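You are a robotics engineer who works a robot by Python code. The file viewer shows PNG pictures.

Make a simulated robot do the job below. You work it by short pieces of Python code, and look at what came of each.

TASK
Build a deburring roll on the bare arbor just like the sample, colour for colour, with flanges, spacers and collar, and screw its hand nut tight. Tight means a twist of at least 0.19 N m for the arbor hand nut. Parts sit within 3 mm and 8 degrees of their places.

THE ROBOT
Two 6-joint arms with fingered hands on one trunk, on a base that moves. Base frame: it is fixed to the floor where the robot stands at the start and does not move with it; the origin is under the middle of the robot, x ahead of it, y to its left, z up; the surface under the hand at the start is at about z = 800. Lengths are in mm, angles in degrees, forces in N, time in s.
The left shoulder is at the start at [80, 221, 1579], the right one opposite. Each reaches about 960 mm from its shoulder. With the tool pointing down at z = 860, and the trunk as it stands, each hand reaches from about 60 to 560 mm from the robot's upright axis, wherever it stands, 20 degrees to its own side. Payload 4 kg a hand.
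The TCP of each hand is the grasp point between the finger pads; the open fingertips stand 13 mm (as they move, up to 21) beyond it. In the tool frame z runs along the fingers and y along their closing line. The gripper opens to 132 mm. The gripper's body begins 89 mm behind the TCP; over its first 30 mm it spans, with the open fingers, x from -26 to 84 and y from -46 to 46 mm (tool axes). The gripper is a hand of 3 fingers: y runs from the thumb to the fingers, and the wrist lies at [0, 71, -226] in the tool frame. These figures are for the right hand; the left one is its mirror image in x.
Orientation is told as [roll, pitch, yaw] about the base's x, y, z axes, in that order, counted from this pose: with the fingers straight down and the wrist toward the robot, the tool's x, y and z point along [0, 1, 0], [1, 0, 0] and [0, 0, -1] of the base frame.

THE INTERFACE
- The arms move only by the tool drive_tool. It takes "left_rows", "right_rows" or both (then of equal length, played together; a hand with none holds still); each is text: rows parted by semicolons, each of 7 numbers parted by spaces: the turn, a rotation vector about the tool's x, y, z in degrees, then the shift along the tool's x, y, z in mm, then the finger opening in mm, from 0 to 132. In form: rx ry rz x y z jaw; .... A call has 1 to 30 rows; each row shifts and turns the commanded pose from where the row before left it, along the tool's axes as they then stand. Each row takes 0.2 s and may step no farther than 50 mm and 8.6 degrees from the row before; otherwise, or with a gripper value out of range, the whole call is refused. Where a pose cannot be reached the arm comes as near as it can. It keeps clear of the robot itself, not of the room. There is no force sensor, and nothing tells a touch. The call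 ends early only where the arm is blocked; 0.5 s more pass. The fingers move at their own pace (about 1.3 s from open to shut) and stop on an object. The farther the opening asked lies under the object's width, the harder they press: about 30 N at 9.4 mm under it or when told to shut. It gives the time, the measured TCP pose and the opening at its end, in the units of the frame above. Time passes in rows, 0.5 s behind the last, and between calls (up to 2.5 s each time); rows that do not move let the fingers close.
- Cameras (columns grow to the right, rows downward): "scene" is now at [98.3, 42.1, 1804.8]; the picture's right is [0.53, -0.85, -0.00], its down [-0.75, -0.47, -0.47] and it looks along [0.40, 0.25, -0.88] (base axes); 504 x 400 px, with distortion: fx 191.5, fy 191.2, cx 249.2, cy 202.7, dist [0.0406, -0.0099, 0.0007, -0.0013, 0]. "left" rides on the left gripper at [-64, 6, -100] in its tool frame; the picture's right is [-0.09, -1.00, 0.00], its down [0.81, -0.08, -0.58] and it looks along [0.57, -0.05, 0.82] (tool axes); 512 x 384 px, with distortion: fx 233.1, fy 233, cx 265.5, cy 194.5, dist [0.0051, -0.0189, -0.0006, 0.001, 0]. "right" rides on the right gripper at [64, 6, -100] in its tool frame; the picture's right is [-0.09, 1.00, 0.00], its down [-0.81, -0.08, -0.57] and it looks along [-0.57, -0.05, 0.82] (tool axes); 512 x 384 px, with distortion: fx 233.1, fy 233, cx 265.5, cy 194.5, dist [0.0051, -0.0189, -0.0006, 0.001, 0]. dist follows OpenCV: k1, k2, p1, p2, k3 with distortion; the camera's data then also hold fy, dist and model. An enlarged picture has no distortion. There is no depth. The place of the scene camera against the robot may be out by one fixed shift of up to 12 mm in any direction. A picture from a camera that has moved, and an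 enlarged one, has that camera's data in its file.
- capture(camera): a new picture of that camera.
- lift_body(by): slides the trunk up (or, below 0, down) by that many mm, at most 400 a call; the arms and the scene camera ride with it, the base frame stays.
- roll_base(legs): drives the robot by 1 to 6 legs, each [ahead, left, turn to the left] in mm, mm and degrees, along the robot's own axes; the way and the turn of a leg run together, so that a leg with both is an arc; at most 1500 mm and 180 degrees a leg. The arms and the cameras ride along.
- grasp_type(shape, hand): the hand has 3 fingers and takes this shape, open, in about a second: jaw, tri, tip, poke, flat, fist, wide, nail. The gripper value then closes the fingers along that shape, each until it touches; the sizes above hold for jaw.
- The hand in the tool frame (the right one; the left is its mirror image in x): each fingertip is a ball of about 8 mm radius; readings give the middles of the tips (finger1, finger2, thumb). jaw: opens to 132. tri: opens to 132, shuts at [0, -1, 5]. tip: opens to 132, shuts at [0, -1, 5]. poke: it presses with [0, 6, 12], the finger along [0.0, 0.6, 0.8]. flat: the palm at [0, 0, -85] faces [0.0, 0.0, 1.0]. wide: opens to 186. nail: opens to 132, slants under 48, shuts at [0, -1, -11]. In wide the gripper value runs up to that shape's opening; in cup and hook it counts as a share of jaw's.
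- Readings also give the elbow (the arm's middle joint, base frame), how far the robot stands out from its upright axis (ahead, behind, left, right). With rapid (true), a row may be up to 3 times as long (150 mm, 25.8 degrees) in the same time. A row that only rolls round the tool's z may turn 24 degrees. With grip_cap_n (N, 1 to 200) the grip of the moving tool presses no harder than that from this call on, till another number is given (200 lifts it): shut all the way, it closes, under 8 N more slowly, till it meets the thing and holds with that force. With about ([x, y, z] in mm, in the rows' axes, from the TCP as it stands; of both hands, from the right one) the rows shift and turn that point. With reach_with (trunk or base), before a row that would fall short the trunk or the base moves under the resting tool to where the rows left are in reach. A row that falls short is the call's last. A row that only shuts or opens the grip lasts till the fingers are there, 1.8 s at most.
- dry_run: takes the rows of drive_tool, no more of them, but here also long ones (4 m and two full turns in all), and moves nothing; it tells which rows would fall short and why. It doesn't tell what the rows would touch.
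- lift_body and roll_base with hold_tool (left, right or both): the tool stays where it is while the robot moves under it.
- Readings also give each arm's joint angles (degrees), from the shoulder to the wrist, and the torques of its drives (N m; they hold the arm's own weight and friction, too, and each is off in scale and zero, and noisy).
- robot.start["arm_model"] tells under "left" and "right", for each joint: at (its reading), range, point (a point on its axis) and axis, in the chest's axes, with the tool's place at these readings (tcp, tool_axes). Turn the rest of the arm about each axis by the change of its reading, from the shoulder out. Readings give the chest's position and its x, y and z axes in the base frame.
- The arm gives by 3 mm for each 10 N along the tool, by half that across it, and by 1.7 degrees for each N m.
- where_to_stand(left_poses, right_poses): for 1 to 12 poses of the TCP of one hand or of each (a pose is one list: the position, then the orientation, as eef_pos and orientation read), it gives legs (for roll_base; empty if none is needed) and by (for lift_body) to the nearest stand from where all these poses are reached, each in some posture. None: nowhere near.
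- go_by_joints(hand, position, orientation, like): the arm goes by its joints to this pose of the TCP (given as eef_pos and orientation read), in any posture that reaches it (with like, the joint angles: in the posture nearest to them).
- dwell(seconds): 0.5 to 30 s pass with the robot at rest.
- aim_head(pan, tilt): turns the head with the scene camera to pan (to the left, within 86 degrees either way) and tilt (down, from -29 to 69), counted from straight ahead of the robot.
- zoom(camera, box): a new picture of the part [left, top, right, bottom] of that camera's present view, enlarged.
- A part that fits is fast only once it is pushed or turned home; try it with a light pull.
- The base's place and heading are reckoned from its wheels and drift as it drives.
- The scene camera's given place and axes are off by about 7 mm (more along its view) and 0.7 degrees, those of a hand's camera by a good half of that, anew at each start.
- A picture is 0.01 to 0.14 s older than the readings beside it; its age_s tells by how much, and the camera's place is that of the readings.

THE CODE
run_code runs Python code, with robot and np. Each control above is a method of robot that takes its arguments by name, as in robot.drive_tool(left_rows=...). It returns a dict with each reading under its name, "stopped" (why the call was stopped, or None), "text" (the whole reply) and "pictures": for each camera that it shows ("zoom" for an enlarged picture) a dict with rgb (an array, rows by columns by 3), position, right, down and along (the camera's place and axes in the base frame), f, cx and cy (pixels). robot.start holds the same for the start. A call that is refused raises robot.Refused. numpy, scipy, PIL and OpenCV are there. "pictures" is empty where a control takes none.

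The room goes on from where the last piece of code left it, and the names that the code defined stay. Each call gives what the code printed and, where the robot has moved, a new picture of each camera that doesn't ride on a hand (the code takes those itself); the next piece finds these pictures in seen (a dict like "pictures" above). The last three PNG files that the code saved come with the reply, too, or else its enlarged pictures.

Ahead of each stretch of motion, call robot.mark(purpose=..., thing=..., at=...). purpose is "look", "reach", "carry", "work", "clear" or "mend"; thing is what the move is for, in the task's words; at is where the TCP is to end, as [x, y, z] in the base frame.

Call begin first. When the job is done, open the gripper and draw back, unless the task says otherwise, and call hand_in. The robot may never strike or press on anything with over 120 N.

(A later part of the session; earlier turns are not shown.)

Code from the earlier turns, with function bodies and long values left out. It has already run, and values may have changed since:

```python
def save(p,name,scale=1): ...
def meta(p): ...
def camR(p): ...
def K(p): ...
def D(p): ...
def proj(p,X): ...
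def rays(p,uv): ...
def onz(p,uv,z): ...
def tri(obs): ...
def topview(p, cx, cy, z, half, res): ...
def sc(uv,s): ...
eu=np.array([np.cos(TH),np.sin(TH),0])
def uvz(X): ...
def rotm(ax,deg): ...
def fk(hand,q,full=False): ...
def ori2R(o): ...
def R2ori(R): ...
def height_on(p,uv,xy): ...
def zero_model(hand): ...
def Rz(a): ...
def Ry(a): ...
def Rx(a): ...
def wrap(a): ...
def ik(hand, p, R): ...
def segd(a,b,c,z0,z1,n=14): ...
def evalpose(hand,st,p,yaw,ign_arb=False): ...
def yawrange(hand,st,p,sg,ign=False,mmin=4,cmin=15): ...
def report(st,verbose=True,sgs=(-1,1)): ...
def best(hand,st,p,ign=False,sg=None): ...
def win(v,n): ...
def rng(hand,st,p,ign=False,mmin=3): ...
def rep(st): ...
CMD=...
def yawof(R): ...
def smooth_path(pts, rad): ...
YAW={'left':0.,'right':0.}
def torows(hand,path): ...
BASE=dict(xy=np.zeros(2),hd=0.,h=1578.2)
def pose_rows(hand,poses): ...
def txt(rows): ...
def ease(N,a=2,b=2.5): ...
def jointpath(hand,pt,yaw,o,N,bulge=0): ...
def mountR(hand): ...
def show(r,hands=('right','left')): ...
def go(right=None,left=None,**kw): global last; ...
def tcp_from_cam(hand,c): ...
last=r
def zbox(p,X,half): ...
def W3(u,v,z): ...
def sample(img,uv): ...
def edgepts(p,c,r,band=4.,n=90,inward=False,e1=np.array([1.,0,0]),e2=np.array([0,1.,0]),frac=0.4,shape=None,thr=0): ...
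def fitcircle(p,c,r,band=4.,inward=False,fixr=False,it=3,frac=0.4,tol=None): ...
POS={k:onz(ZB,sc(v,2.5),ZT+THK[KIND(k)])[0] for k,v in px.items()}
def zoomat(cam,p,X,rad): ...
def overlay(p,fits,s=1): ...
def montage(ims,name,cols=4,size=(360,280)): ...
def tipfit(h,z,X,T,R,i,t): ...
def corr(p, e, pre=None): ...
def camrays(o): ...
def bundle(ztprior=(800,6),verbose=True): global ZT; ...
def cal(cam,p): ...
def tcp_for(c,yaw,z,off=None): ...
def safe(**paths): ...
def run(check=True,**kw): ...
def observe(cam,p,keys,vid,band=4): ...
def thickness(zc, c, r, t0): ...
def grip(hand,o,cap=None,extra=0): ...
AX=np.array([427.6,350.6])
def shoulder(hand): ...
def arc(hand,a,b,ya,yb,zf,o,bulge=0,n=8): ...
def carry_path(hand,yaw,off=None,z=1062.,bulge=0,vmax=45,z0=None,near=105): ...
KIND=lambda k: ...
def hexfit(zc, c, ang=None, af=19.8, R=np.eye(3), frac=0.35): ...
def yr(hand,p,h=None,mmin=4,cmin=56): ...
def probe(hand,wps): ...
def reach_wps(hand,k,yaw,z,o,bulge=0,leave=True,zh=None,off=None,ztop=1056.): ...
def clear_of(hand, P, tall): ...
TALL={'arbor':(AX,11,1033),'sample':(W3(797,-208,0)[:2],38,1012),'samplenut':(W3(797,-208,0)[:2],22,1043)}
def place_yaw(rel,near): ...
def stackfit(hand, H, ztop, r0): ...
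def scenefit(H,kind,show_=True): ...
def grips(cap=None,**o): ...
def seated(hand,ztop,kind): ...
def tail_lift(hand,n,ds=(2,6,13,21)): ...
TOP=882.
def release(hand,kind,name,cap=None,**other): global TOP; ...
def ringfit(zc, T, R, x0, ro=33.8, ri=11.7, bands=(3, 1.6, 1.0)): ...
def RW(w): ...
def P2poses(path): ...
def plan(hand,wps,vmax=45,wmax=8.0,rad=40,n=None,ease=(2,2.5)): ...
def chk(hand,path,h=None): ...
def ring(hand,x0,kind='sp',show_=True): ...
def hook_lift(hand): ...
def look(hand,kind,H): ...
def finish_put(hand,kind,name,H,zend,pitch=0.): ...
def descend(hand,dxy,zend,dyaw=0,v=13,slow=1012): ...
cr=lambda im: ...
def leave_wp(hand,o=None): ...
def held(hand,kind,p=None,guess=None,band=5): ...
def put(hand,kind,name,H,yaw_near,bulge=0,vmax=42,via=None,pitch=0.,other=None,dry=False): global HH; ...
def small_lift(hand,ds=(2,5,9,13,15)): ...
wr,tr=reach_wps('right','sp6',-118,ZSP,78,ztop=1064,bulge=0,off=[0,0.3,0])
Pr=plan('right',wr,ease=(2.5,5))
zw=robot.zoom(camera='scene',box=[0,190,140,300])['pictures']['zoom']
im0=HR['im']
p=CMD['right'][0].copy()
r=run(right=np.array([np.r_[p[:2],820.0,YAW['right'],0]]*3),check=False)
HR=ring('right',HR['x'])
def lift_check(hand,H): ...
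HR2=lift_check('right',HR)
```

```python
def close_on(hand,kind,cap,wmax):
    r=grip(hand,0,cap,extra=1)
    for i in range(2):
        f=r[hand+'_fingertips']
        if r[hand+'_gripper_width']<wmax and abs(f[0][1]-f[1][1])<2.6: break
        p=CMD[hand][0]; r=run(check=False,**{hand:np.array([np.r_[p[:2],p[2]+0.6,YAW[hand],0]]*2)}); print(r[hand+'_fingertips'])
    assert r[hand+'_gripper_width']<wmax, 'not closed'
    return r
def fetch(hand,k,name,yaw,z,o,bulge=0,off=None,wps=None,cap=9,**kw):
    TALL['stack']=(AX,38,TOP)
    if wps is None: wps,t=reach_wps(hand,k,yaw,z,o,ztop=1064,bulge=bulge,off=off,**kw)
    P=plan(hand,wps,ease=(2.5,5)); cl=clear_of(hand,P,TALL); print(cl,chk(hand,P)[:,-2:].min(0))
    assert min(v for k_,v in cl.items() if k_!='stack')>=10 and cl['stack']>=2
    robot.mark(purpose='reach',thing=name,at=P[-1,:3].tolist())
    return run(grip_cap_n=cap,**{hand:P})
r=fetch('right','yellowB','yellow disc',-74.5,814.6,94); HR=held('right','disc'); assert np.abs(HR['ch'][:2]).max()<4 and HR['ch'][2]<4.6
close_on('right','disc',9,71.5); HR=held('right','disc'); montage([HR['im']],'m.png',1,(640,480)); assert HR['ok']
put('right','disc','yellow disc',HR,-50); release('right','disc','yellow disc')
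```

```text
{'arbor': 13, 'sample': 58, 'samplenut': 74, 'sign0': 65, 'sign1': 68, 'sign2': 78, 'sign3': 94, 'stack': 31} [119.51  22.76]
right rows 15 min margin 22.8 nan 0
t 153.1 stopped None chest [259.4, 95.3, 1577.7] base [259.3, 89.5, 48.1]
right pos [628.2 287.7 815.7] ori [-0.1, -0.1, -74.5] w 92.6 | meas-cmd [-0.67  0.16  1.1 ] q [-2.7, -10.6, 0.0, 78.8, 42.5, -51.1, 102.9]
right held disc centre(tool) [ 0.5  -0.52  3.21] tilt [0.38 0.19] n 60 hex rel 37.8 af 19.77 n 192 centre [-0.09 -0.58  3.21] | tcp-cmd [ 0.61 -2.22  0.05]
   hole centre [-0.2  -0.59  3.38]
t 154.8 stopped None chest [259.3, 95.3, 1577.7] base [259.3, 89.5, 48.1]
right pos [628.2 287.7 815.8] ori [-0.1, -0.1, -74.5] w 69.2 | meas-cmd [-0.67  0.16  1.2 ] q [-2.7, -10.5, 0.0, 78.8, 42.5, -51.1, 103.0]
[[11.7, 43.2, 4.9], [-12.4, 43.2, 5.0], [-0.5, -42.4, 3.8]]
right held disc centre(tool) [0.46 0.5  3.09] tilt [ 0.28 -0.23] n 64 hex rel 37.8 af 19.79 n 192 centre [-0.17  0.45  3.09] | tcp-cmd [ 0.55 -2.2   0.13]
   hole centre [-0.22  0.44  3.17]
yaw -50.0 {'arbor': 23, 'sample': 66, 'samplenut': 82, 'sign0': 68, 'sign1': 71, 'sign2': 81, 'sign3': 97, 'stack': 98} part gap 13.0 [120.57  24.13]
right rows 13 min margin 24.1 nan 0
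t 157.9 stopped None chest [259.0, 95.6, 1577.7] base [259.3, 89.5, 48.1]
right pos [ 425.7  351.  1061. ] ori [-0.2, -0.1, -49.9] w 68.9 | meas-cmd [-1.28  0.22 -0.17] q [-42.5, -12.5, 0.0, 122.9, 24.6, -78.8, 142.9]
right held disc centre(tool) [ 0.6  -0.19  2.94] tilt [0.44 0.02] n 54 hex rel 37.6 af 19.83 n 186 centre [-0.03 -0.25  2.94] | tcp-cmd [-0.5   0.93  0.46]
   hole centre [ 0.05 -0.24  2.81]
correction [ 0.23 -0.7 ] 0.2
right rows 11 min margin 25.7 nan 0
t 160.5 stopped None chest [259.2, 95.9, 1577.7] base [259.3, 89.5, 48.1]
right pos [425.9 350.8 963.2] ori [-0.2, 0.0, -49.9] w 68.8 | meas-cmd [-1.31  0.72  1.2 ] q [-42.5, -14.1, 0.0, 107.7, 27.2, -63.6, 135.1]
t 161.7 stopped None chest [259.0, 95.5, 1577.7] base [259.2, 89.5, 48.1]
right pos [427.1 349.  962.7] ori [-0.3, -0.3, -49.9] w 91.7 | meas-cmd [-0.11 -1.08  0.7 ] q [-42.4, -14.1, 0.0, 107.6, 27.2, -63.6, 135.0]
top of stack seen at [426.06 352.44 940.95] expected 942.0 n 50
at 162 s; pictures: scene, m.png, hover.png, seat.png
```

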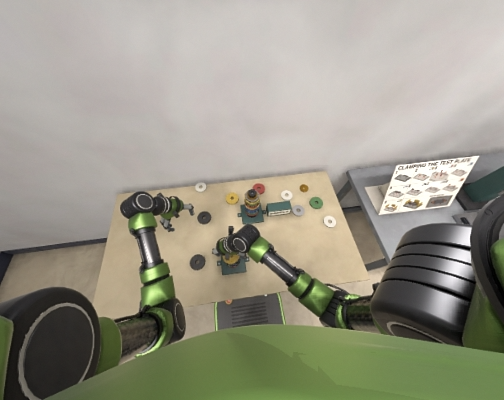

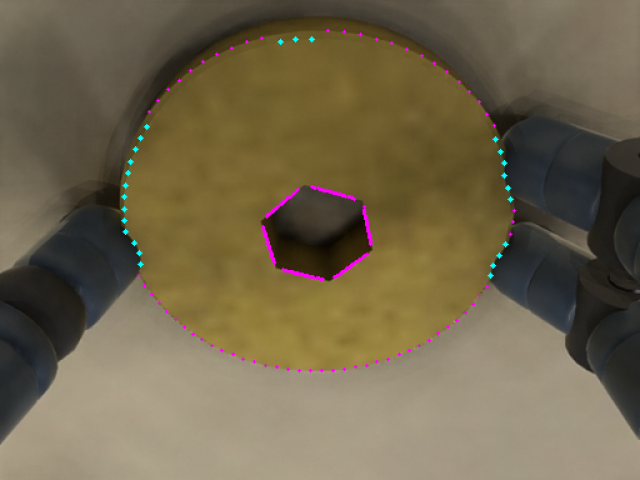

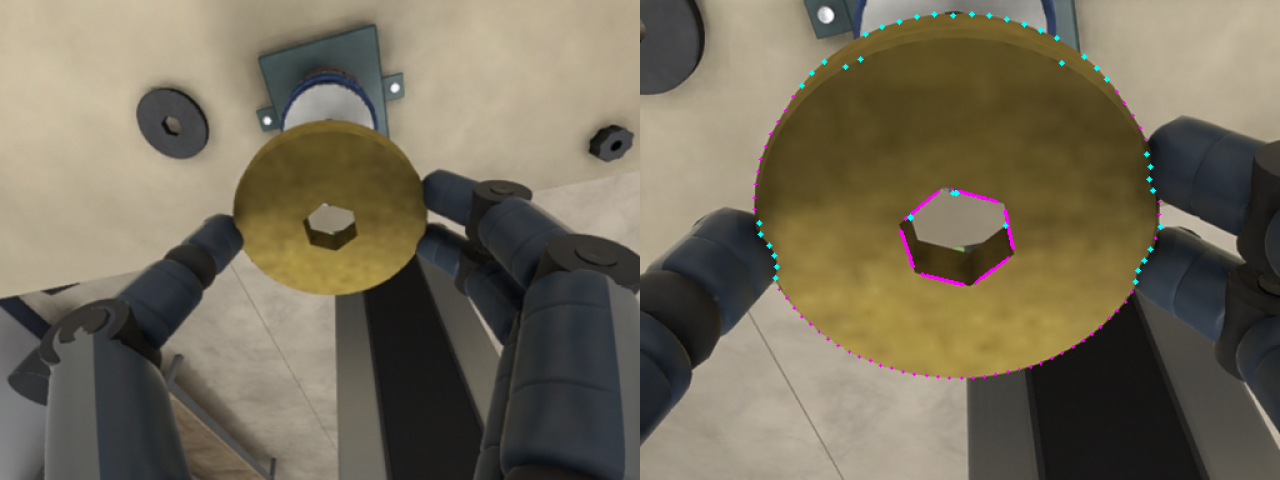

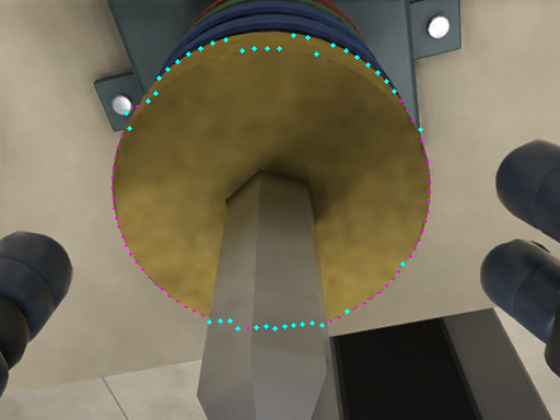

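```python
r=fetch('right','sp2','spacer',-120,819.7,78,off=[0,0.3,0],cap=12,bulge=-20); HR=ring('right',[0,0.5,12,0,0])
assert np.abs(HR['c'][:2]).max()<4 and 10.5<HR['c'][2]<13.0
close_on('right','sp',12,48.6); HR=ring('right',[0,0,12.8,0,0])
robot.mark(purpose='carry',thing='spacer',at=[*AX,967])
HR2=lift_check('right',HR)
put('right','sp','spacer',HR2,-50,vmax=38,bulge=-35); release('right','sp','spacer')
```

```text
{'arbor': 13, 'sample': 28, 'samplenut': 34, 'sign0': 112, 'sign1': 102, 'sign2': 90, 'sign3': 79, 'stack': 25} [144.68  23.14]
right rows 22 min margin 23.1 nan 0
t 167.1 stopped None chest [260.6, 95.1, 1578.8] base [259.3, 89.5, 48.1]
right pos [935.2  89.3 819.5] ori [-0.1, 0.0, -120.0] w 78.4 | meas-cmd [ 0.09 -0.   -0.2 ] q [45.5, 14.3, 0.0, 50.6, 44.8, -50.3, 97.8]
right ring centre [-0.94  0.81 11.34] tilt [-0.15  0.3 ] ri 11.35 n 123 11 | tcp-cmd [ 0.91 -0.43 -1.7 ]
t 169.0 stopped None chest [260.8, 95.9, 1577.7] base [259.3, 89.5, 48.1]
right pos [935.6  89.  821.1] ori [-0.1, -0.1, -120.0] w 48.4 | meas-cmd [ 0.49 -0.3   1.4 ] q [45.4, 14.3, 0.0, 51.0, 44.5, -50.4, 98.2]
[[11.4, 32.2, 5.2], [-11.4, 31.9, 4.8], [0.2, -31.2, 3.0]]
right ring centre [-0.57 -0.99 12.7 ] tilt [-0.17  0.18] ri 11.34 n 127 7 | tcp-cmd [ 1.18  0.09 -0.65]
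t 170.6 stopped None chest [261.3, 95.9, 1577.7] base [259.3, 89.5, 48.1]
right pos [934.4  89.4 833.6] ori [-0.1, 0.0, -120.1] w 47.7 | meas-cmd [-0.71  0.1  -1.1 ] q [45.5, 12.3, 0.0, 56.6, 42.6, -53.1, 101.2]
[[11.4, 32.2, 5.2], [-11.4, 31.9, 4.8], [0.2, -31.2, 3.0]]
right ring centre [-0.64 -1.01 13.09] tilt [ 0.73 -0.55] ri 11.35 n 108 27 | tcp-cmd [-0.56 -0.07  0.59]
yaw -50 {'arbor': 29, 'sample': 45, 'samplenut': 53, 'sign0': 109, 'sign1': 97, 'sign2': 84, 'sign3': 70, 'stack': 110} part gap 13.0 [138.76  24.17]
right rows 22 min margin 24.2 nan 0
t 176.2 stopped None chest [258.1, 95.5, 1577.5] base [259.3, 89.5, 48.1]
right pos [ 428.7  350.5 1067.9] ori [-0.1, 0.3, -50.4] w 47.3 | meas-cmd [0.46 0.57 0.81] q [-42.1, -12.7, 0.0, 124.1, 24.7, -79.2, 143.0]
right ring centre [-1.23 -1.04 13.73] tilt [ 0.86 -0.4 ] ri 11.82 n 110 24 | tcp-cmd [ 0.6  -1.77  0.14]
correction [0.47 0.36] 0
right rows 11 min margin 24.9 nan 0
t 178.7 stopped None chest [258.0, 95.8, 1577.5] base [259.3, 89.5, 48.1]
right pos [428.8 349.8 968.4] ori [-0.1, 0.3, -50.4] w 47.3 | meas-cmd [ 0.09 -0.49  1.31] q [-42.2, -14.4, 0.0, 108.8, 27.2, -63.9, 135.2]
t 179.8 stopped None chest [258.1, 95.5, 1577.5] base [259.3, 89.5, 48.1]
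right pos [429.1 349.3 968.2] ori [-0.1, 0.3, -50.4] w 84.3 | meas-cmd [ 0.39 -0.99  1.11] q [-42.1, -14.4, 0.0, 108.8, 27.2, -63.9, 135.2]
top of stack seen at [426.6  351.51 948.97] expected 950.0 n 57
at 180 s; pictures: scene, m.png, hover.png, seat.png
```

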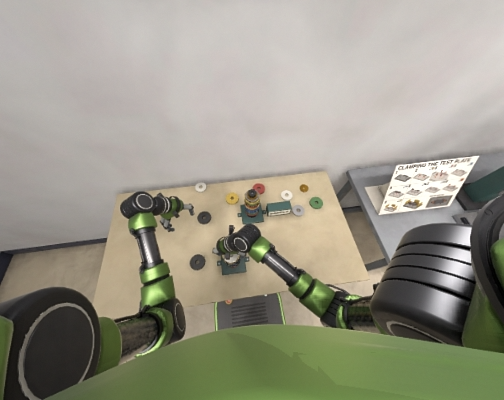

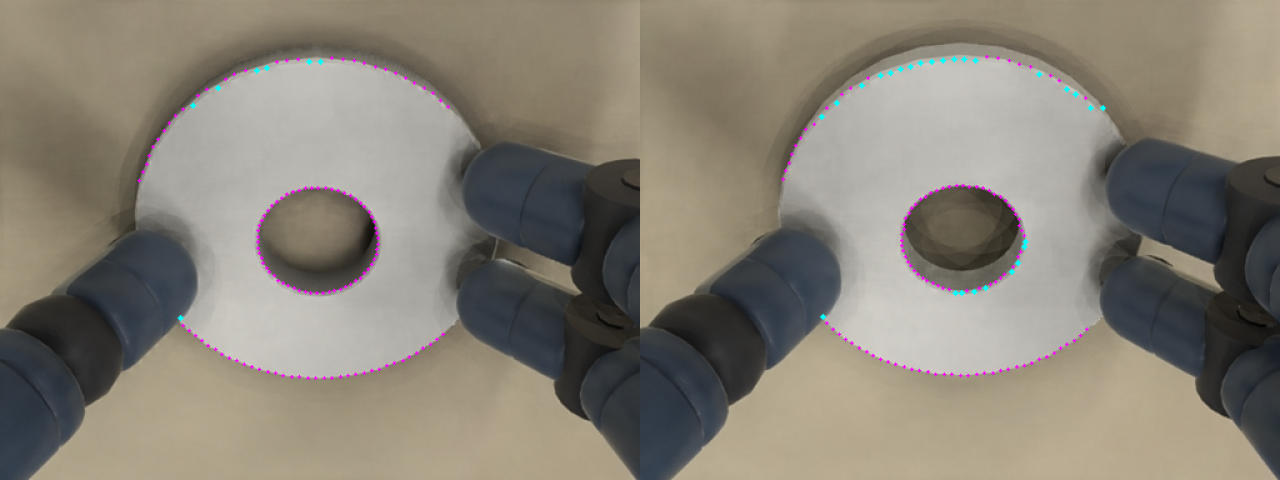

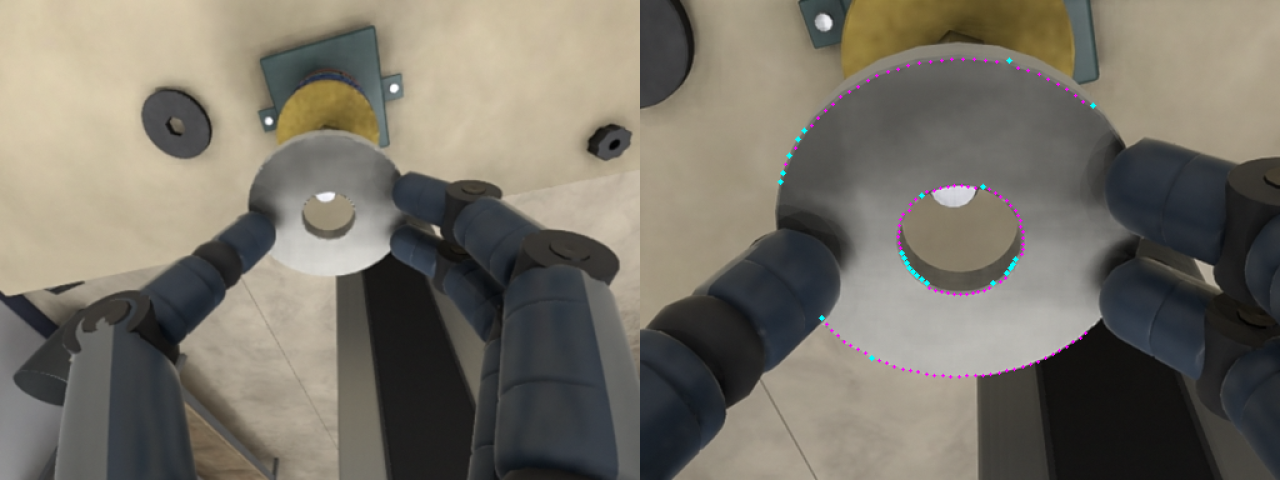

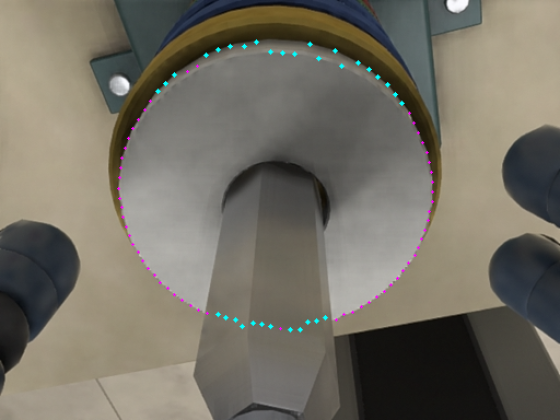

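```python
UW=1047.
def wallgap(hand,P):
    sx=1 if hand=='right' else -1; g=[]
    for w in P:
        R=RW(w); a=max(w[4],70)/2; kn=min(a+32,84)
        pts=[(x,s*kn,z) for x,s in((-28,1),(28,1),(-14,-1),(14,-1)) for z in(-20,-55)]+[(sx*86,y,z) for y in(-14,26) for z in(-90,-130)]+[(-sx*70,y,-150) for y in(-15,15)]
        g.append(UW-max((w[:3]+R@np.array(q))@eu for q in pts))
    return round(min(g),1)
print(uvz(POS['redB']),uvz(POS['sp3']),uvz(POS['collar']),uvz(POS['yellowA']))
for h in(1440,1465,1475):
    print(h,'R arbor',yr('right',[*AX,1066],h),'L arbor',yr('left',[*AX,1068],h),{k:yr('right',[*POS[k][:2],815],h,mmin=2)[-1:] for k in('redB','sp3','greenB','flA','collar')},yr('left',[*POS['yellowA'][:2],815],h,mmin=2),yr('left',W3(942,102,817),h,mmin=2),yr('left',W3(915,85,819),h,mmin=2))
tB=tcp_for(POS['redB'],-90,814.5)
print([ (y,wallgap('right',[np.r_[tB,y,92]])) for y in(-75,-80,-85,-90,-95,-100)])
wr=[leave_wp('right'),(*W3(600,-230,1072),-62,92),(*W3(740,-385,1062),-82,92),(*W3(890,-370,1052),-90,92),(tB[0],tB[1],1045,-90,92)]
Pr=plan('right',wr,ease=(2.5,4),rad=70); print(chk('right',Pr).round(0)[::2]); print(clear_of('right',Pr,TALL),wallgap('right',Pr))
tL=tcp_for(POS['sp7'],208,817,off=[0,-75,0]); print(uvz(tL))
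Pl=plan('left',[(tL[0]-6,tL[1]-6,1020,208,132)],ease=(3,4),n=len(Pr)); print(chk('left',Pl)[:,-2:].min(0),wallgap('left',Pl),safe(left=Pl,right=Pr))
```

```text
[[ 955.92 -273.25  811.3 ]] [[ 890.   -432.79  807.33]] [[ 924.89 -547.56  809.33]] [[ 908.24 -106.65  811.33]]
1440 R arbor [[-134, -98], [-68, -30]] L arbor [] {'redB': [[-118, -78]], 'sp3': [[-132, -38]], 'greenB': [[-150, -34]], 'flA': [[-140, -16]], 'collar': [[-144, -98]]} [[148, 202], [216, 272]] [[168, 222], [236, 288]] [[142, 220], [234, 288]]
1465 R arbor [[-142, -96], [-68, -22]] L arbor [[136, 142], [242, 248]] {'redB': [[-120, -100]], 'sp3': [[-134, -52]], 'greenB': [[-150, -50]], 'flA': [[-140, 6]], 'collar': [[-144, -118]]} [[164, 204], [216, 256]] [[184, 222], [236, 274]] [[156, 220], [234, 288]]
1475 R arbor [[-144, -96], [-68, -20]] L arbor [[132, 148], [234, 250]] {'redB': [], 'sp3': [[-134, -58]], 'greenB': [[-152, -56]], 'flA': [[-140, 18]], 'collar': [[-144, -130]]} [[172, 204], [216, 248]] [[192, 224], [234, 266]] [[162, 220], [234, 288]]
[(-75, np.float64(10.3)), (-80, np.float64(13.7)), (-85, np.float64(17.6)), (-90, np.float64(22.1)), (-95, np.float64(19.6)), (-100, np.float64(16.7))]
[[ 429.  350.  976.  -50.  -42.  -13.  109.   27.  -66.  136.  153.   36.]
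 [ 432.  349. 1045.  -50.  -41.  -12.  120.   25.  -76.  141.  152.   27.]
 [ 499.  321. 1080.  -56.  -28.  -15.  128.   29.  -84.  137.  141.   19.]
 [ 585.  295. 1072.  -63.  -10.  -15.  127.   33.  -88.  128.  123.   20.]
 [ 674.  290. 1067.  -72.    3.   -8.  120.   35.  -91.  124.  141.   24.]
 [ 763.  298. 1063.  -80.   11.    1.  110.   35.  -89.  124.  196.   26.]
 [ 831.  355. 1057.  -86.   10.   13.   94.   32.  -82.  127.  268.   33.]
 [ 860.  438. 1050.  -90.    5.   24.   76.   30.  -73.  131.  331.   41.]
 [ 850.  504. 1046.  -90.   -1.   32.   63.   28.  -65.  134.  364.   38.]
 [ 845.  526. 1045.  -90.   -3.   34.   59.   27.  -63.  135.  376.   37.]]
{'arbor': 18, 'sample': 69, 'samplenut': 71, 'sign0': 176, 'sign1': 173, 'sign2': 171, 'sign3': 172, 'stack': 25} 22.1
[[942.17 102.53 817.  ]]
left rows 19 min margin 20.8 nan 0
right rows 19 min margin 18.9 nan 0
[170.77  20.76] 29.5 True
at 180 s; pictures: scene
```

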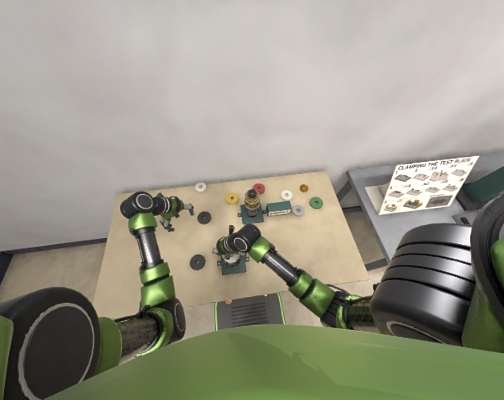

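```python
robot.mark(purpose='reach',thing='red disc',at=tB.tolist())
r=run(right=Pr,left=Pl,check=False)
def body(by):
    global last
    h0=BASE['h']; r=robot.lift_body(by=by); last=r
    for h in CMD: CMD[h][0]=CMD[h][0]+[0,0,by]
    show(r); print(r['trunk travel left (down, up)']); return r
r=body(-138)
R5=robot.capture(camera='right')['pictures']['right']; L5=robot.capture(camera='left')['pictures']['left']
for h,p in(('right',R5),('left',L5)): print(h,tcp_from_cam(h,p)[0]-CMD[h][0])
z=zoomat('right',cal('right',R5),POS['redB'],50); g=hexfit(cal('right',z),POS['redB']); print(g['c']-POS['redB'],g['ang'],g['af'],g['n'])
zl=zoomat('left',cal('left',L5),POS['sp7'],55); f=fitcircle(cal('left',zl),POS['sp7'],33.8,band=5,it=4); print(f['c']-POS['sp7'],f['r'],f['n'])
montage([R5['rgb'],L5['rgb'],overlay(z,[g]),overlay(zl,[f])],'m.png',2,(700,525))
```

```text
t 184.9 stopped None chest [260.2, 98.0, 1576.7] base [259.3, 89.5, 48.1]
right pos [ 844.3  525.4 1044.4] ori [-0.3, -0.4, -90.0] w 92.6 | meas-cmd [-0.23 -0.4  -0.6 ] q [-2.3, 32.6, 0.0, 62.0, 26.9, -64.5, 135.5]
left pos [ 549.3  761.2 1019.1] ori [0.4, -0.2, -152.0] w 131.8 | meas-cmd [-1.62  0.36 -0.9 ] q [3.4, 26.5, 0.0, 67.8, 17.9, -58.1, 152.0]
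t 187.0 stopped None chest [261.9, 97.8, 1441.0] base [259.3, 89.5, 48.1]
right pos [844.9 525.1 908.2] ori [-0.2, -0.3, -90.0] w 92.6 | meas-cmd [ 0.37 -0.7   1.2 ] q [-2.3, 32.6, 0.0, 62.2, 26.9, -64.6, 135.6]
left pos [550.9 763.2 883.9] ori [0.4, -0.2, -152.0] w 131.8 | meas-cmd [-0.02  2.36  1.9 ] q [3.4, 26.6, 0.0, 68.0, 17.9, -58.4, 152.1]
[-693.0, 147.0]
right [0.36 0.15 0.09]
left [0.13 1.45 1.42]
[-0.18  0.42  0.  ] 16.458340509633192 19.73106710483119 192
[1.38 0.52 0.  ] 33.699191799376756 90
at 187 s; pictures: scene, m.png
```

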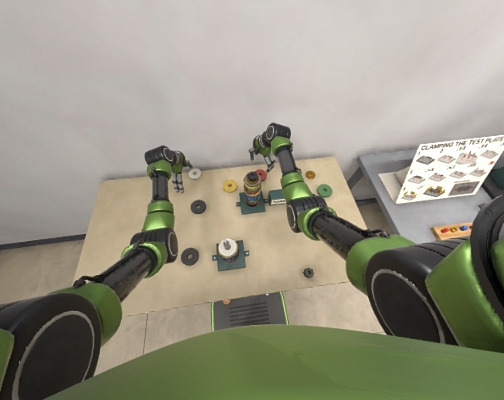

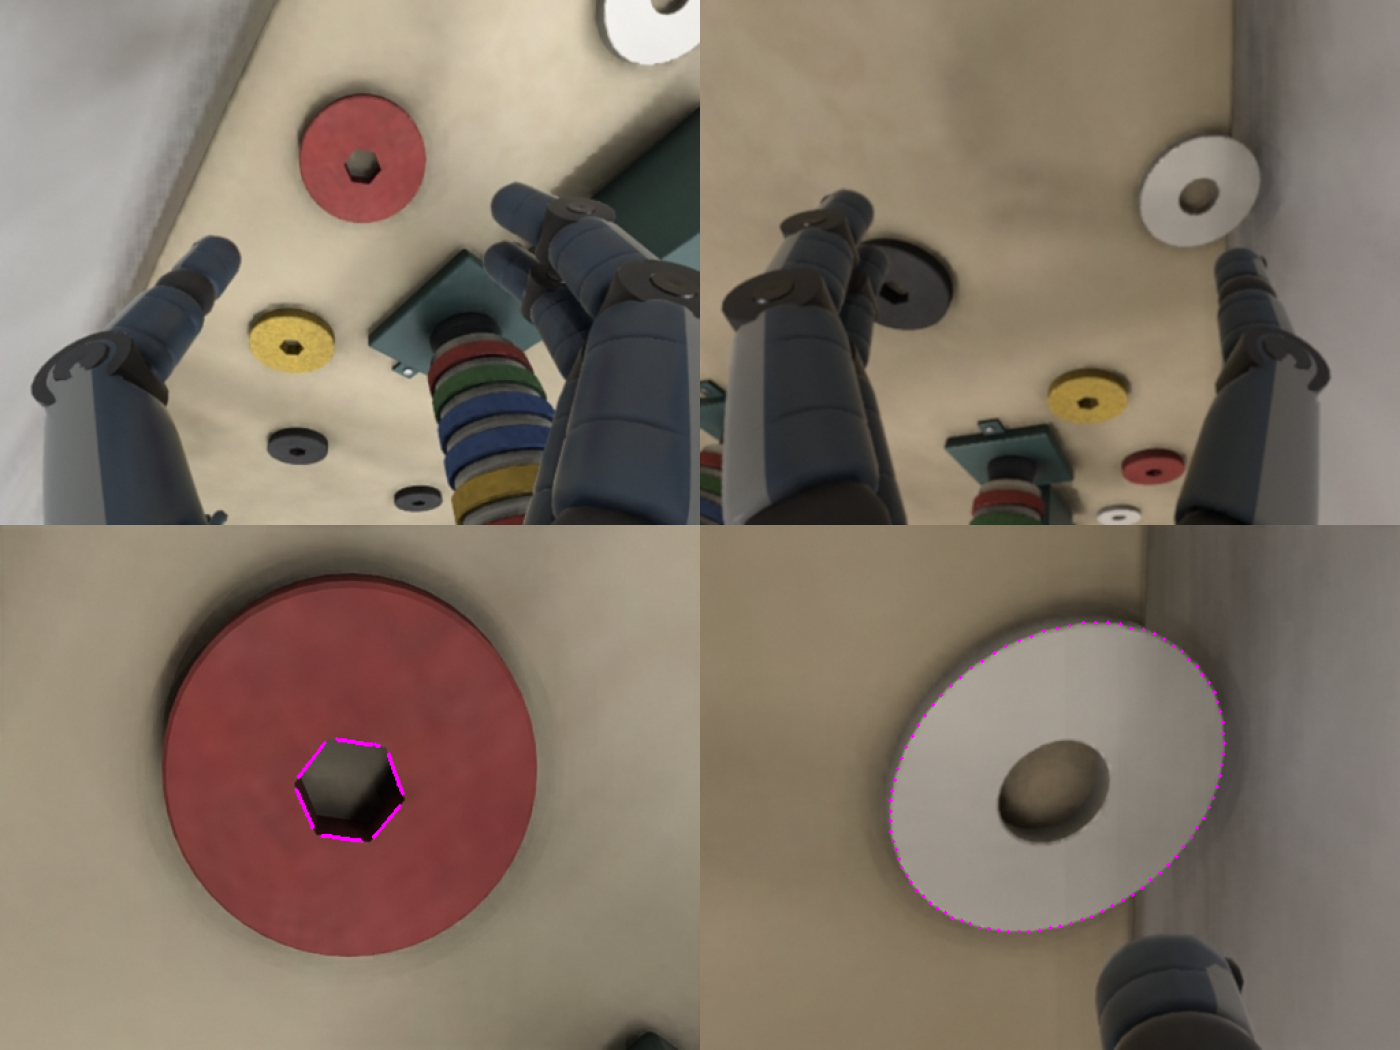

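```python
zs=robot.zoom(camera='right',box=[280,215,460,384])['pictures']['zoom']; save(zs,'a.png',2)
POS['redB']=POS['redB']+[-0.3,0.3,0]; tB=tcp_for(POS['redB'],-90,813.9)
tL=tcp_for(POS['sp7']+[0.55,0.4,0],208,815.5,off=[0,-75,0])
Pr=plan('right',[(tB[0],tB[1],860,-90,92),(*tB,-90,92)],ease=(2,5),vmax=30)
Pl=plan('left',[(tL[0],tL[1],845,208,132),(*tL,208,132)],ease=(2,5),n=len(Pr)); print(wallgap('right',Pr),wallgap('left',Pl),clear_of('right',Pr,TALL))
robot.mark(purpose='mend',thing='stray spacer',at=tL.tolist())
r=run(right=Pr,left=Pl,grip_cap_n=10); print(r['left_fingertips'])
HR=held('right','disc'); p=robot.capture(camera='left')['pictures']['left']; zl=zoomat('left',cal('left',p),POS['sp7'],50)
montage([HR['im'],zl['rgb']],'m.png',2,(700,525))
```

```text
22.0 20.4 {'arbor': 364, 'sample': 65, 'samplenut': 78, 'sign0': 56, 'sign1': 62, 'sign2': 76, 'sign3': 95, 'stack': 346}
right rows 7 min margin 10.9 nan 0
left rows 7 min margin 21.2 nan 0
t 188.8 stopped None chest [261.5, 97.6, 1441.1] base [259.3, 89.5, 48.1]
right pos [844.6 525.8 812.8] ori [-0.3, -0.4, -90.0] w 92.6 | meas-cmd [ 0.37 -0.3  -1.1 ] q [-2.4, 37.5, 0.0, 37.8, 33.5, -47.7, 123.8]
left pos [556.8 767.5 815.8] ori [0.4, -0.2, -152.0] w 131.8 | meas-cmd [-0.67  0.26  0.3 ] q [3.2, 30.6, 0.0, 50.1, 21.4, -45.2, 146.4]
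[[-12.5, 73.8, 4.6], [12.0, 74.3, 5.6], [0.3, -75.2, 4.4]]
right held disc centre(tool) [-0.17  1.26  2.43] tilt [ 0.28 -0.14] n 64 hex rel 46.8 af 19.81 n 192 centre [-0.8   1.19  2.43] | tcp-cmd [ 0.61  1.04 -1.09]
   hole centre [-0.79  1.19  2.4 ]
at 189 s; pictures: scene, a.png, m.png
```

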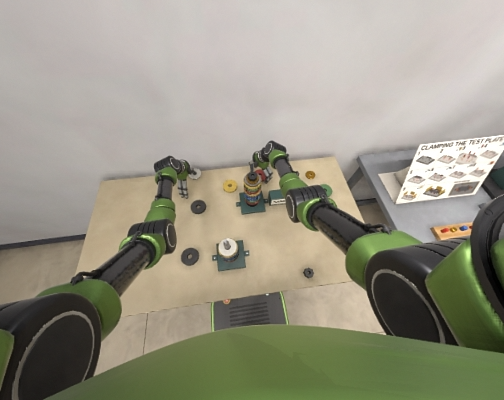

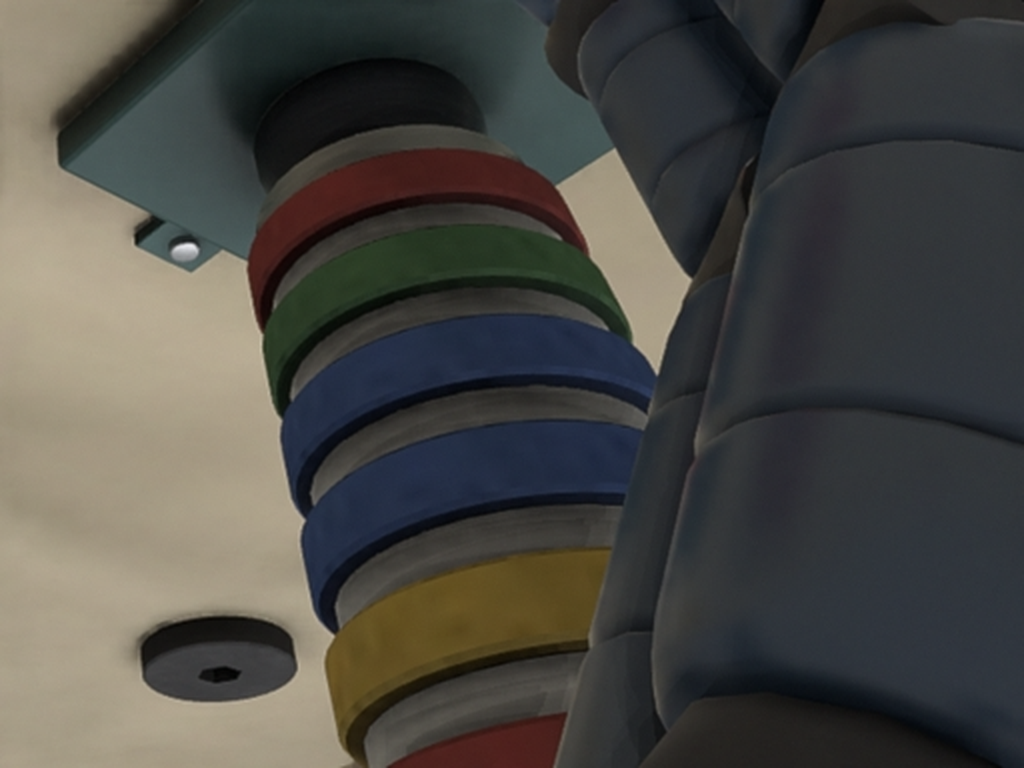

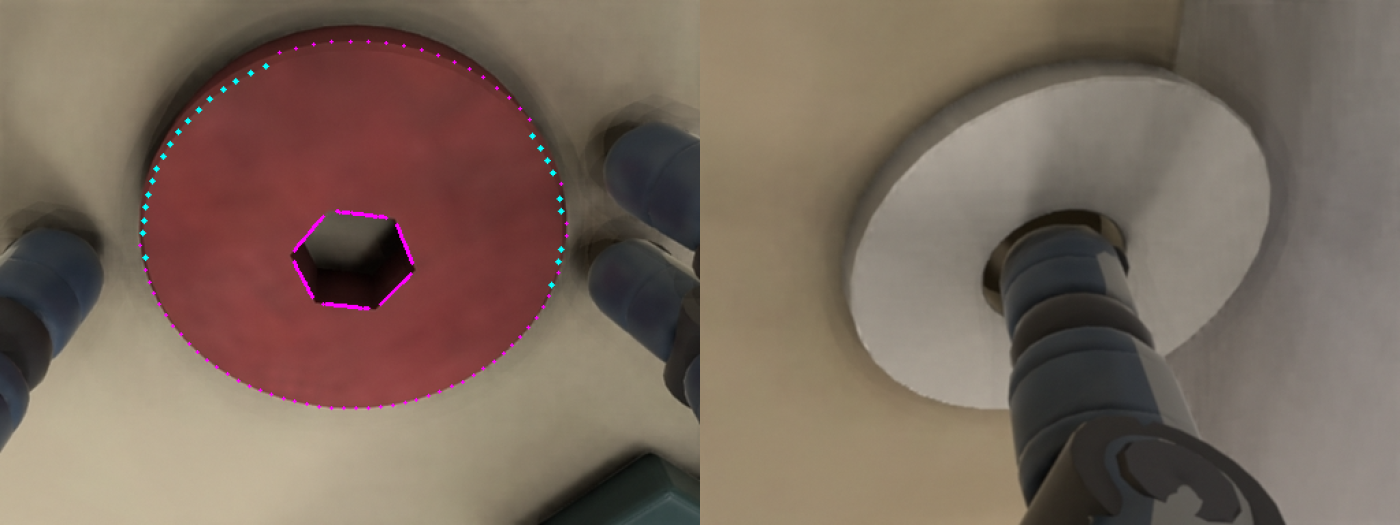

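```python
p=CMD['left'][0].copy(); q=p-102*eu
Pl=plan('left',[(*q,208,132)],vmax=20,ease=(2,2.5)); Pl=np.vstack([Pl,[np.r_[q[:2]+1.0*eu[:2],z,208,132,0] for z in(821,832,838)]])
pr=CMD['right'][0]; Pr=np.array([np.r_[pr[:2],814.7,-90,0,0]]*len(Pl))
robot.mark(purpose='mend',thing='stray spacer',at=q.tolist())
r=run(left=Pl,right=Pr); print(r['right_fingertips'])
HR=held('right','disc'); p=robot.capture(camera='left')['pictures']['left']; g=POS['sp7']-99*eu
zl=zoomat('left',cal('left',p),g,50); f=fitcircle(cal('left',zl),g,33.8,band=6,it=4,fixr=True); print(f['c'],uvz(f['c']),f['n'])
S=robot.capture(camera='scene')['pictures']['scene']; zs=zoomat('scene',cal('scene',S),g,60)
montage([HR['im'],overlay(zl,[f]),zs['rgb']],'m.png',2,(700,525)); T7,_=tcp_from_cam('left',p); print(T7-CMD['left'][0])
```

```text
right rows 11 min margin 11.3 nan 0
left rows 11 min margin 21.6 nan 0
t 191.4 stopped None chest [260.8, 96.2, 1439.3] base [259.3, 89.5, 48.1]
right pos [844.6 524.7 814.4] ori [-0.2, -0.5, -89.9] w 69.0 | meas-cmd [ 0.37 -1.4  -0.3 ] q [-2.4, 37.5, 0.0, 37.7, 33.4, -47.7, 123.9]
left pos [489.6 693.7 837.9] ori [0.4, -0.2, -152.0] w 131.9 | meas-cmd [-0.03  1.29 -0.1 ] q [4.0, 11.3, 0.0, 82.7, 18.4, -58.0, 151.1]
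[[12.2, 42.5, 4.8], [-12.3, 42.3, 4.9], [0.3, -44.6, 3.8]]
right held disc centre(tool) [-1.49 -0.58  3.79] tilt [ 0.54 -0.39] n 66 hex rel 47.7 af 20.09 n 192 centre [-1.3  -0.59  3.78] | tcp-cmd [ 0.65 -0.01 -2.29]
   hole centre [-0.4  -0.51  2.37]
[557.39 730.53 807.6 ] [[915.59  77.8  807.6 ]] 78
[-1.35  0.18  0.46]
at 191 s; pictures: scene, m.png
```

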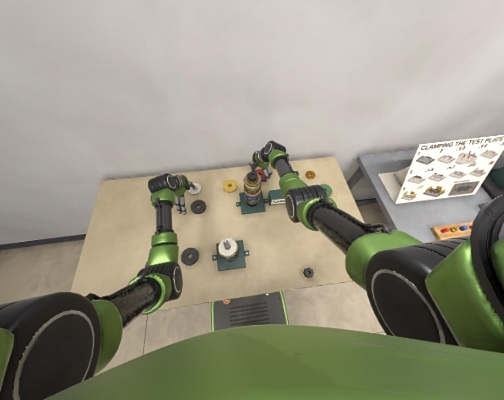

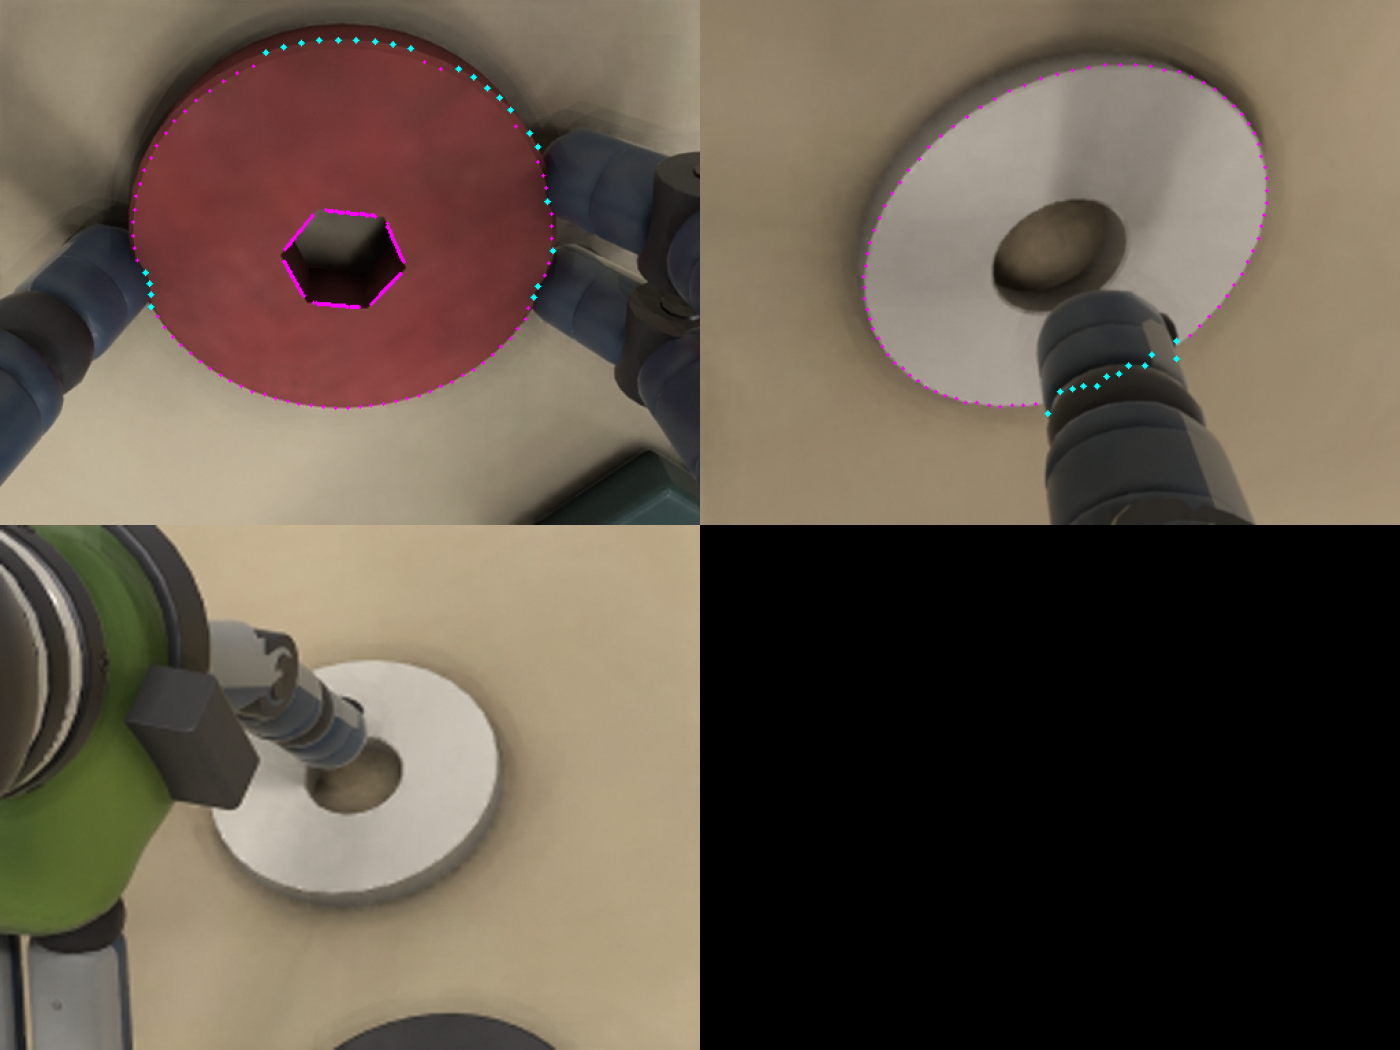

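```python
POS['sp7']=f['c']+[1.0,0.4,0]-1.2*np.array([0.47,-0.88,0])*0
t7=tcp_for(POS['sp7'],192,819.4,off=[0.8,0.3,0])+[0,-1.0,0]
Pl=plan('left',[(*(CMD['left'][0]*0.4+t7*0.6)[:2],846,198,100),(t7[0],t7[1],842,192,80),(*t7,192,78)],vmax=22,rad=15,ease=(2,4)); print(chk('left',Pl)[:,-2:].min(0),wallgap('left',Pl),len(Pl))
TALL['stack']=(AX,38,TOP)
p=CMD['right'][0]
via=[(p[0],p[1],880,-90),(*W3(900,-372,975),-92),(*W3(745,-385,1045),-88),(*W3(610,-230,1063),-70)]
P=put('right','disc','red disc',HR,-58,via=via,other=Pl,dry=True); print(chk('right',P).round(0)[::2],wallgap('right',P))
```

```text
[264.82  22.59] 64.4 8
yaw -59.9 {'arbor': 18, 'sample': 66, 'samplenut': 72, 'sign0': 65, 'sign1': 70, 'sign2': 76, 'sign3': 84, 'stack': 96} part gap 13.0 [156.99   4.53]
right rows 22 min margin 4.5 nan 0
left rows 8 min margin 22.6 nan 0
[[ 844.  526.  820.  -90.   -3.   39.   35.   34.  -46.  123.  399.   15.]
 [ 845.  524.  860.  -90.   -3.   35.   49.   30.  -55.  130.  381.   29.]
 [ 859.  482.  919.  -91.    1.   29.   69.   28.  -69.  135.  355.   37.]
 [ 873.  421.  970.  -92.    7.   25.   84.   28.  -81.  136.  337.   34.]
 [ 837.  361. 1007.  -90.    9.   17.  103.   30.  -92.  138.  295.   23.]
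 [ 789.  305. 1039.  -88.   12.   10.  119.   33. -102.  139.  254.   13.]
 [ 712.  295. 1051.  -82.    6.    3.  130.   34. -106.  142.  210.    9.]
 [ 631.  296. 1059.  -74.   -4.   -2.  138.   32. -106.  145.  174.    9.]
 [ 552.  307. 1062.  -68.  -19.   -5.  142.   28. -104.  150.  157.    5.]
 [ 477.  333. 1061.  -63.  -35.   -4.  141.   22. -101.  157.  159.    6.]
 [ 433.  348. 1060.  -60.  -43.   -2.  139.   18.  -99.  161.  161.    8.]] 22.0
at 191 s; pictures: scene
```

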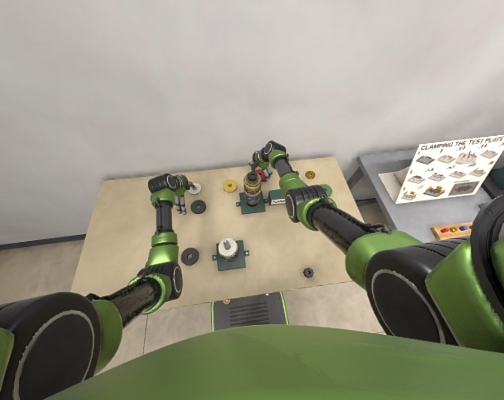

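```python
put('right','disc','red disc',HR,-58,via=via,other=Pl); release('right','disc','red disc')
HL=ring('left',[1,0.5,12.8,0,0]); montage([HL['im']],'m.png',1,(640,480))
```

```text
yaw -59.9 {'arbor': 18, 'sample': 66, 'samplenut': 72, 'sign0': 65, 'sign1': 70, 'sign2': 76, 'sign3': 84, 'stack': 96} part gap 13.0 [156.99   4.53]
right rows 22 min margin 4.5 nan 0
left rows 8 min margin 22.6 nan 0
t 196.3 stopped None chest [259.9, 96.6, 1440.1] base [259.3, 89.5, 48.1]
right pos [ 427.3  348.5 1060.5] ori [-0.3, 0.2, -60.2] w 68.7 | meas-cmd [-0.41 -1.56  0.13] q [-44.4, -3.0, 0.0, 139.7, 17.6, -99.6, 161.7]
left pos [556.  731.4 820.2] ori [0.1, -0.2, -168.0] w 78.7 | meas-cmd [-2.52  0.62  0.8 ] q [2.4, 26.5, 0.0, 57.2, 29.6, -54.4, 130.2]
right held disc centre(tool) [ 0.22 -0.68  2.55] tilt [-0.04 -0.34] n 52 hex rel 47.7 af 19.94 n 188 centre [-0.33 -0.75  2.56] | tcp-cmd [-0.38  0.18  0.33]
   hole centre [ 0.12 -0.71  1.86]
correction [-0.35 -0.43] 0.0
right rows 11 min margin 9.2 nan 0
t 198.8 stopped None chest [259.9, 96.7, 1440.1] base [259.3, 89.5, 48.1]
right pos [427.7 350.  969.8] ori [0.0, 0.0, -59.7] w 68.7 | meas-cmd [0.34 0.37 1.43] q [-44.6, -11.6, 0.0, 130.3, 17.5, -82.2, 155.8]
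t 200.0 stopped None chest [259.9, 96.4, 1440.1] base [259.3, 89.5, 48.1]
right pos [428.2 348.4 968.9] ori [-0.1, 0.0, -59.7] w 91.4 | meas-cmd [ 0.84 -1.23  0.53] q [-44.5, -11.7, 0.0, 130.3, 17.5, -82.1, 155.7]
top of stack seen at [426.63 349.84 960.03] expected 962.0 n 58
left ring centre [ 1.19 -0.96 12.57] tilt [-0.82 -0.08] ri 11.7 n 101 33 | tcp-cmd [-0.04  0.65  0.54]
at 200 s; pictures: scene, hover.png, seat.png, m.png
```

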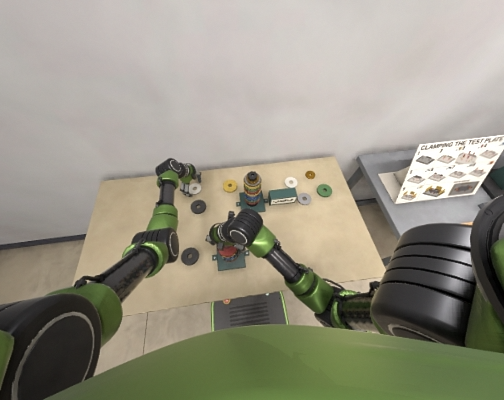

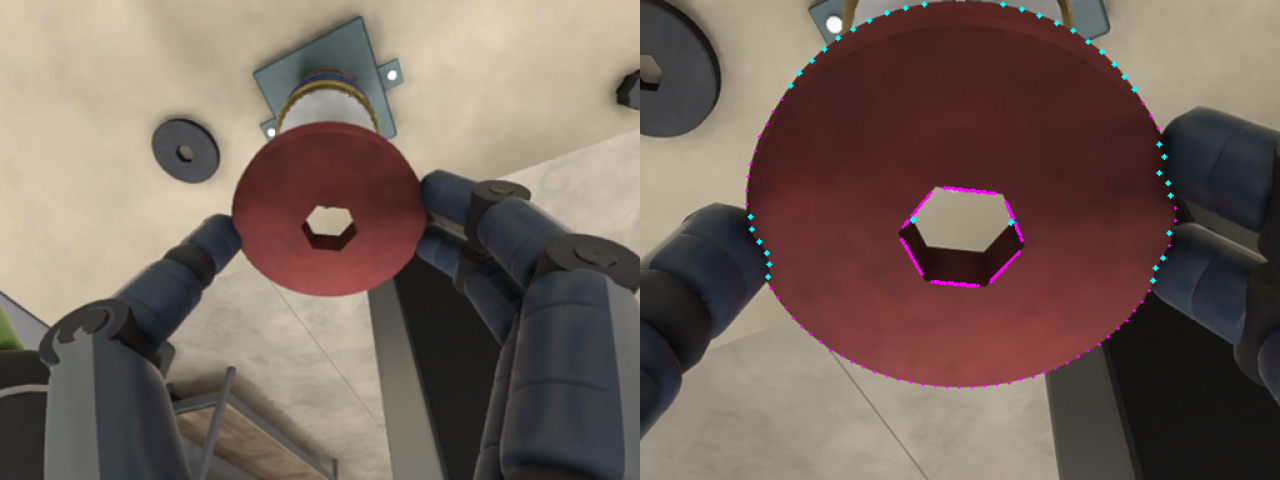

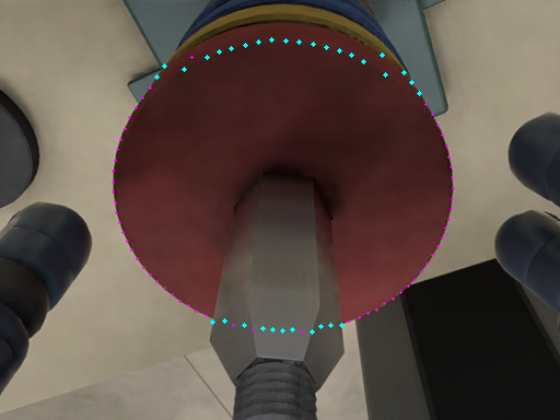

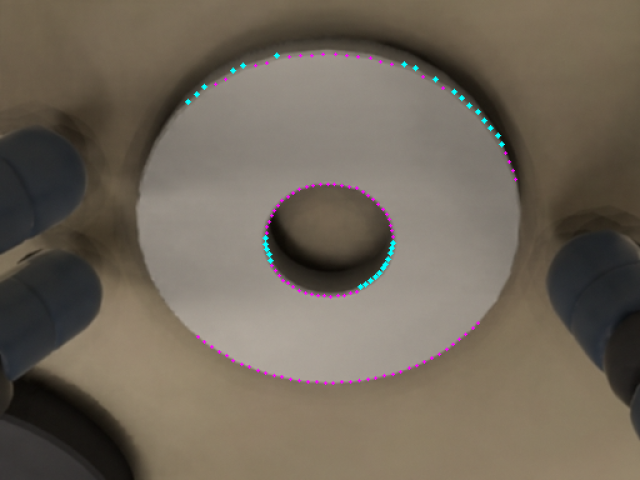

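```python
robot.mark(purpose='reach',thing='spacer',at=CMD['left'][0].tolist())
close_on('left','sp',12,48.6); HL=ring('left',[1,0,13.8,0,0])
robot.mark(purpose='carry',thing='spacer',at=[*AX,988])
HL2=lift_check('left',HL)
r=body(34); HL3=ring('left',HL2['x'])
TALL['stack']=(AX,38,TOP)
print(yr('left',[*AX,1069]),yr('right',[*POS['greenB'][:2],815]))
```

```text
t 201.9 stopped None chest [258.4, 94.6, 1441.3] base [259.2, 89.5, 48.1]
left pos [557.8 732.7 819.3] ori [0.1, -0.2, -168.0] w 53.9 | meas-cmd [-0.72  1.92 -0.1 ] q [2.4, 26.6, 0.0, 57.2, 29.4, -54.5, 130.3]
[[-12.0, 29.9, 6.0], [11.7, 36.2, 5.6], [-0.5, -38.7, 4.8]]
t 202.7 stopped None chest [258.9, 94.6, 1441.3] base [259.3, 89.5, 48.1]
left pos [558.1 731.6 819.9] ori [0.0, -0.2, -168.0] w 46.7 | meas-cmd [-0.42  0.82 -0.1 ] q [2.3, 26.7, 0.0, 57.1, 29.4, -54.5, 130.3]
[[-11.3, 28.1, 5.6], [11.3, 28.5, 5.0], [0.2, -34.4, 3.9]]
left ring centre [ 1.75 -5.53 13.69] tilt [-0.79  0.08] ri 11.68 n 100 34 | tcp-cmd [-0.88  1.04  0.6 ]
t 204.2 stopped None chest [258.8, 95.1, 1441.3] base [259.2, 89.5, 48.1]
left pos [558.  731.5 834.5] ori [0.1, -0.1, -168.0] w 46.7 | meas-cmd [-0.52  0.72 -0.5 ] q [2.3, 26.0, 0.0, 60.8, 28.6, -57.0, 132.1]
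[[-11.3, 28.1, 5.6], [12.1, 29.5, 4.6], [0.2, -34.4, 3.9]]
left ring centre [ 2.14 -5.09 14.32] tilt [-0.29 -0.61] ri 11.68 n 107 27 | tcp-cmd [-1.64 -0.3   0.59]
t 205.1 stopped None chest [258.6, 95.7, 1474.3] base [259.3, 89.5, 48.1]
right pos [ 427.5  348.  1003.3] ori [-0.1, 0.0, -59.7] w 91.4 | meas-cmd [ 0.14 -1.63  0.93] q [-44.6, -11.8, 0.0, 130.2, 17.4, -82.0, 155.8]
left pos [557.4 731.7 867.5] ori [0.1, -0.2, -168.0] w 46.7 | meas-cmd [-1.12  0.92 -1.5 ] q [2.4, 26.0, 0.0, 60.4, 28.6, -56.8, 131.9]
[-727.0, 113.0]
left ring centre [ 2.16 -5.   14.42] tilt [-0.15 -0.82] ri 11.72 n 120 14 | tcp-cmd [-0.72  1.09 -0.94]
[[132, 148], [236, 250]] [[-200, -166], [-150, -58]]
at 205 s; pictures: scene, m.png
```

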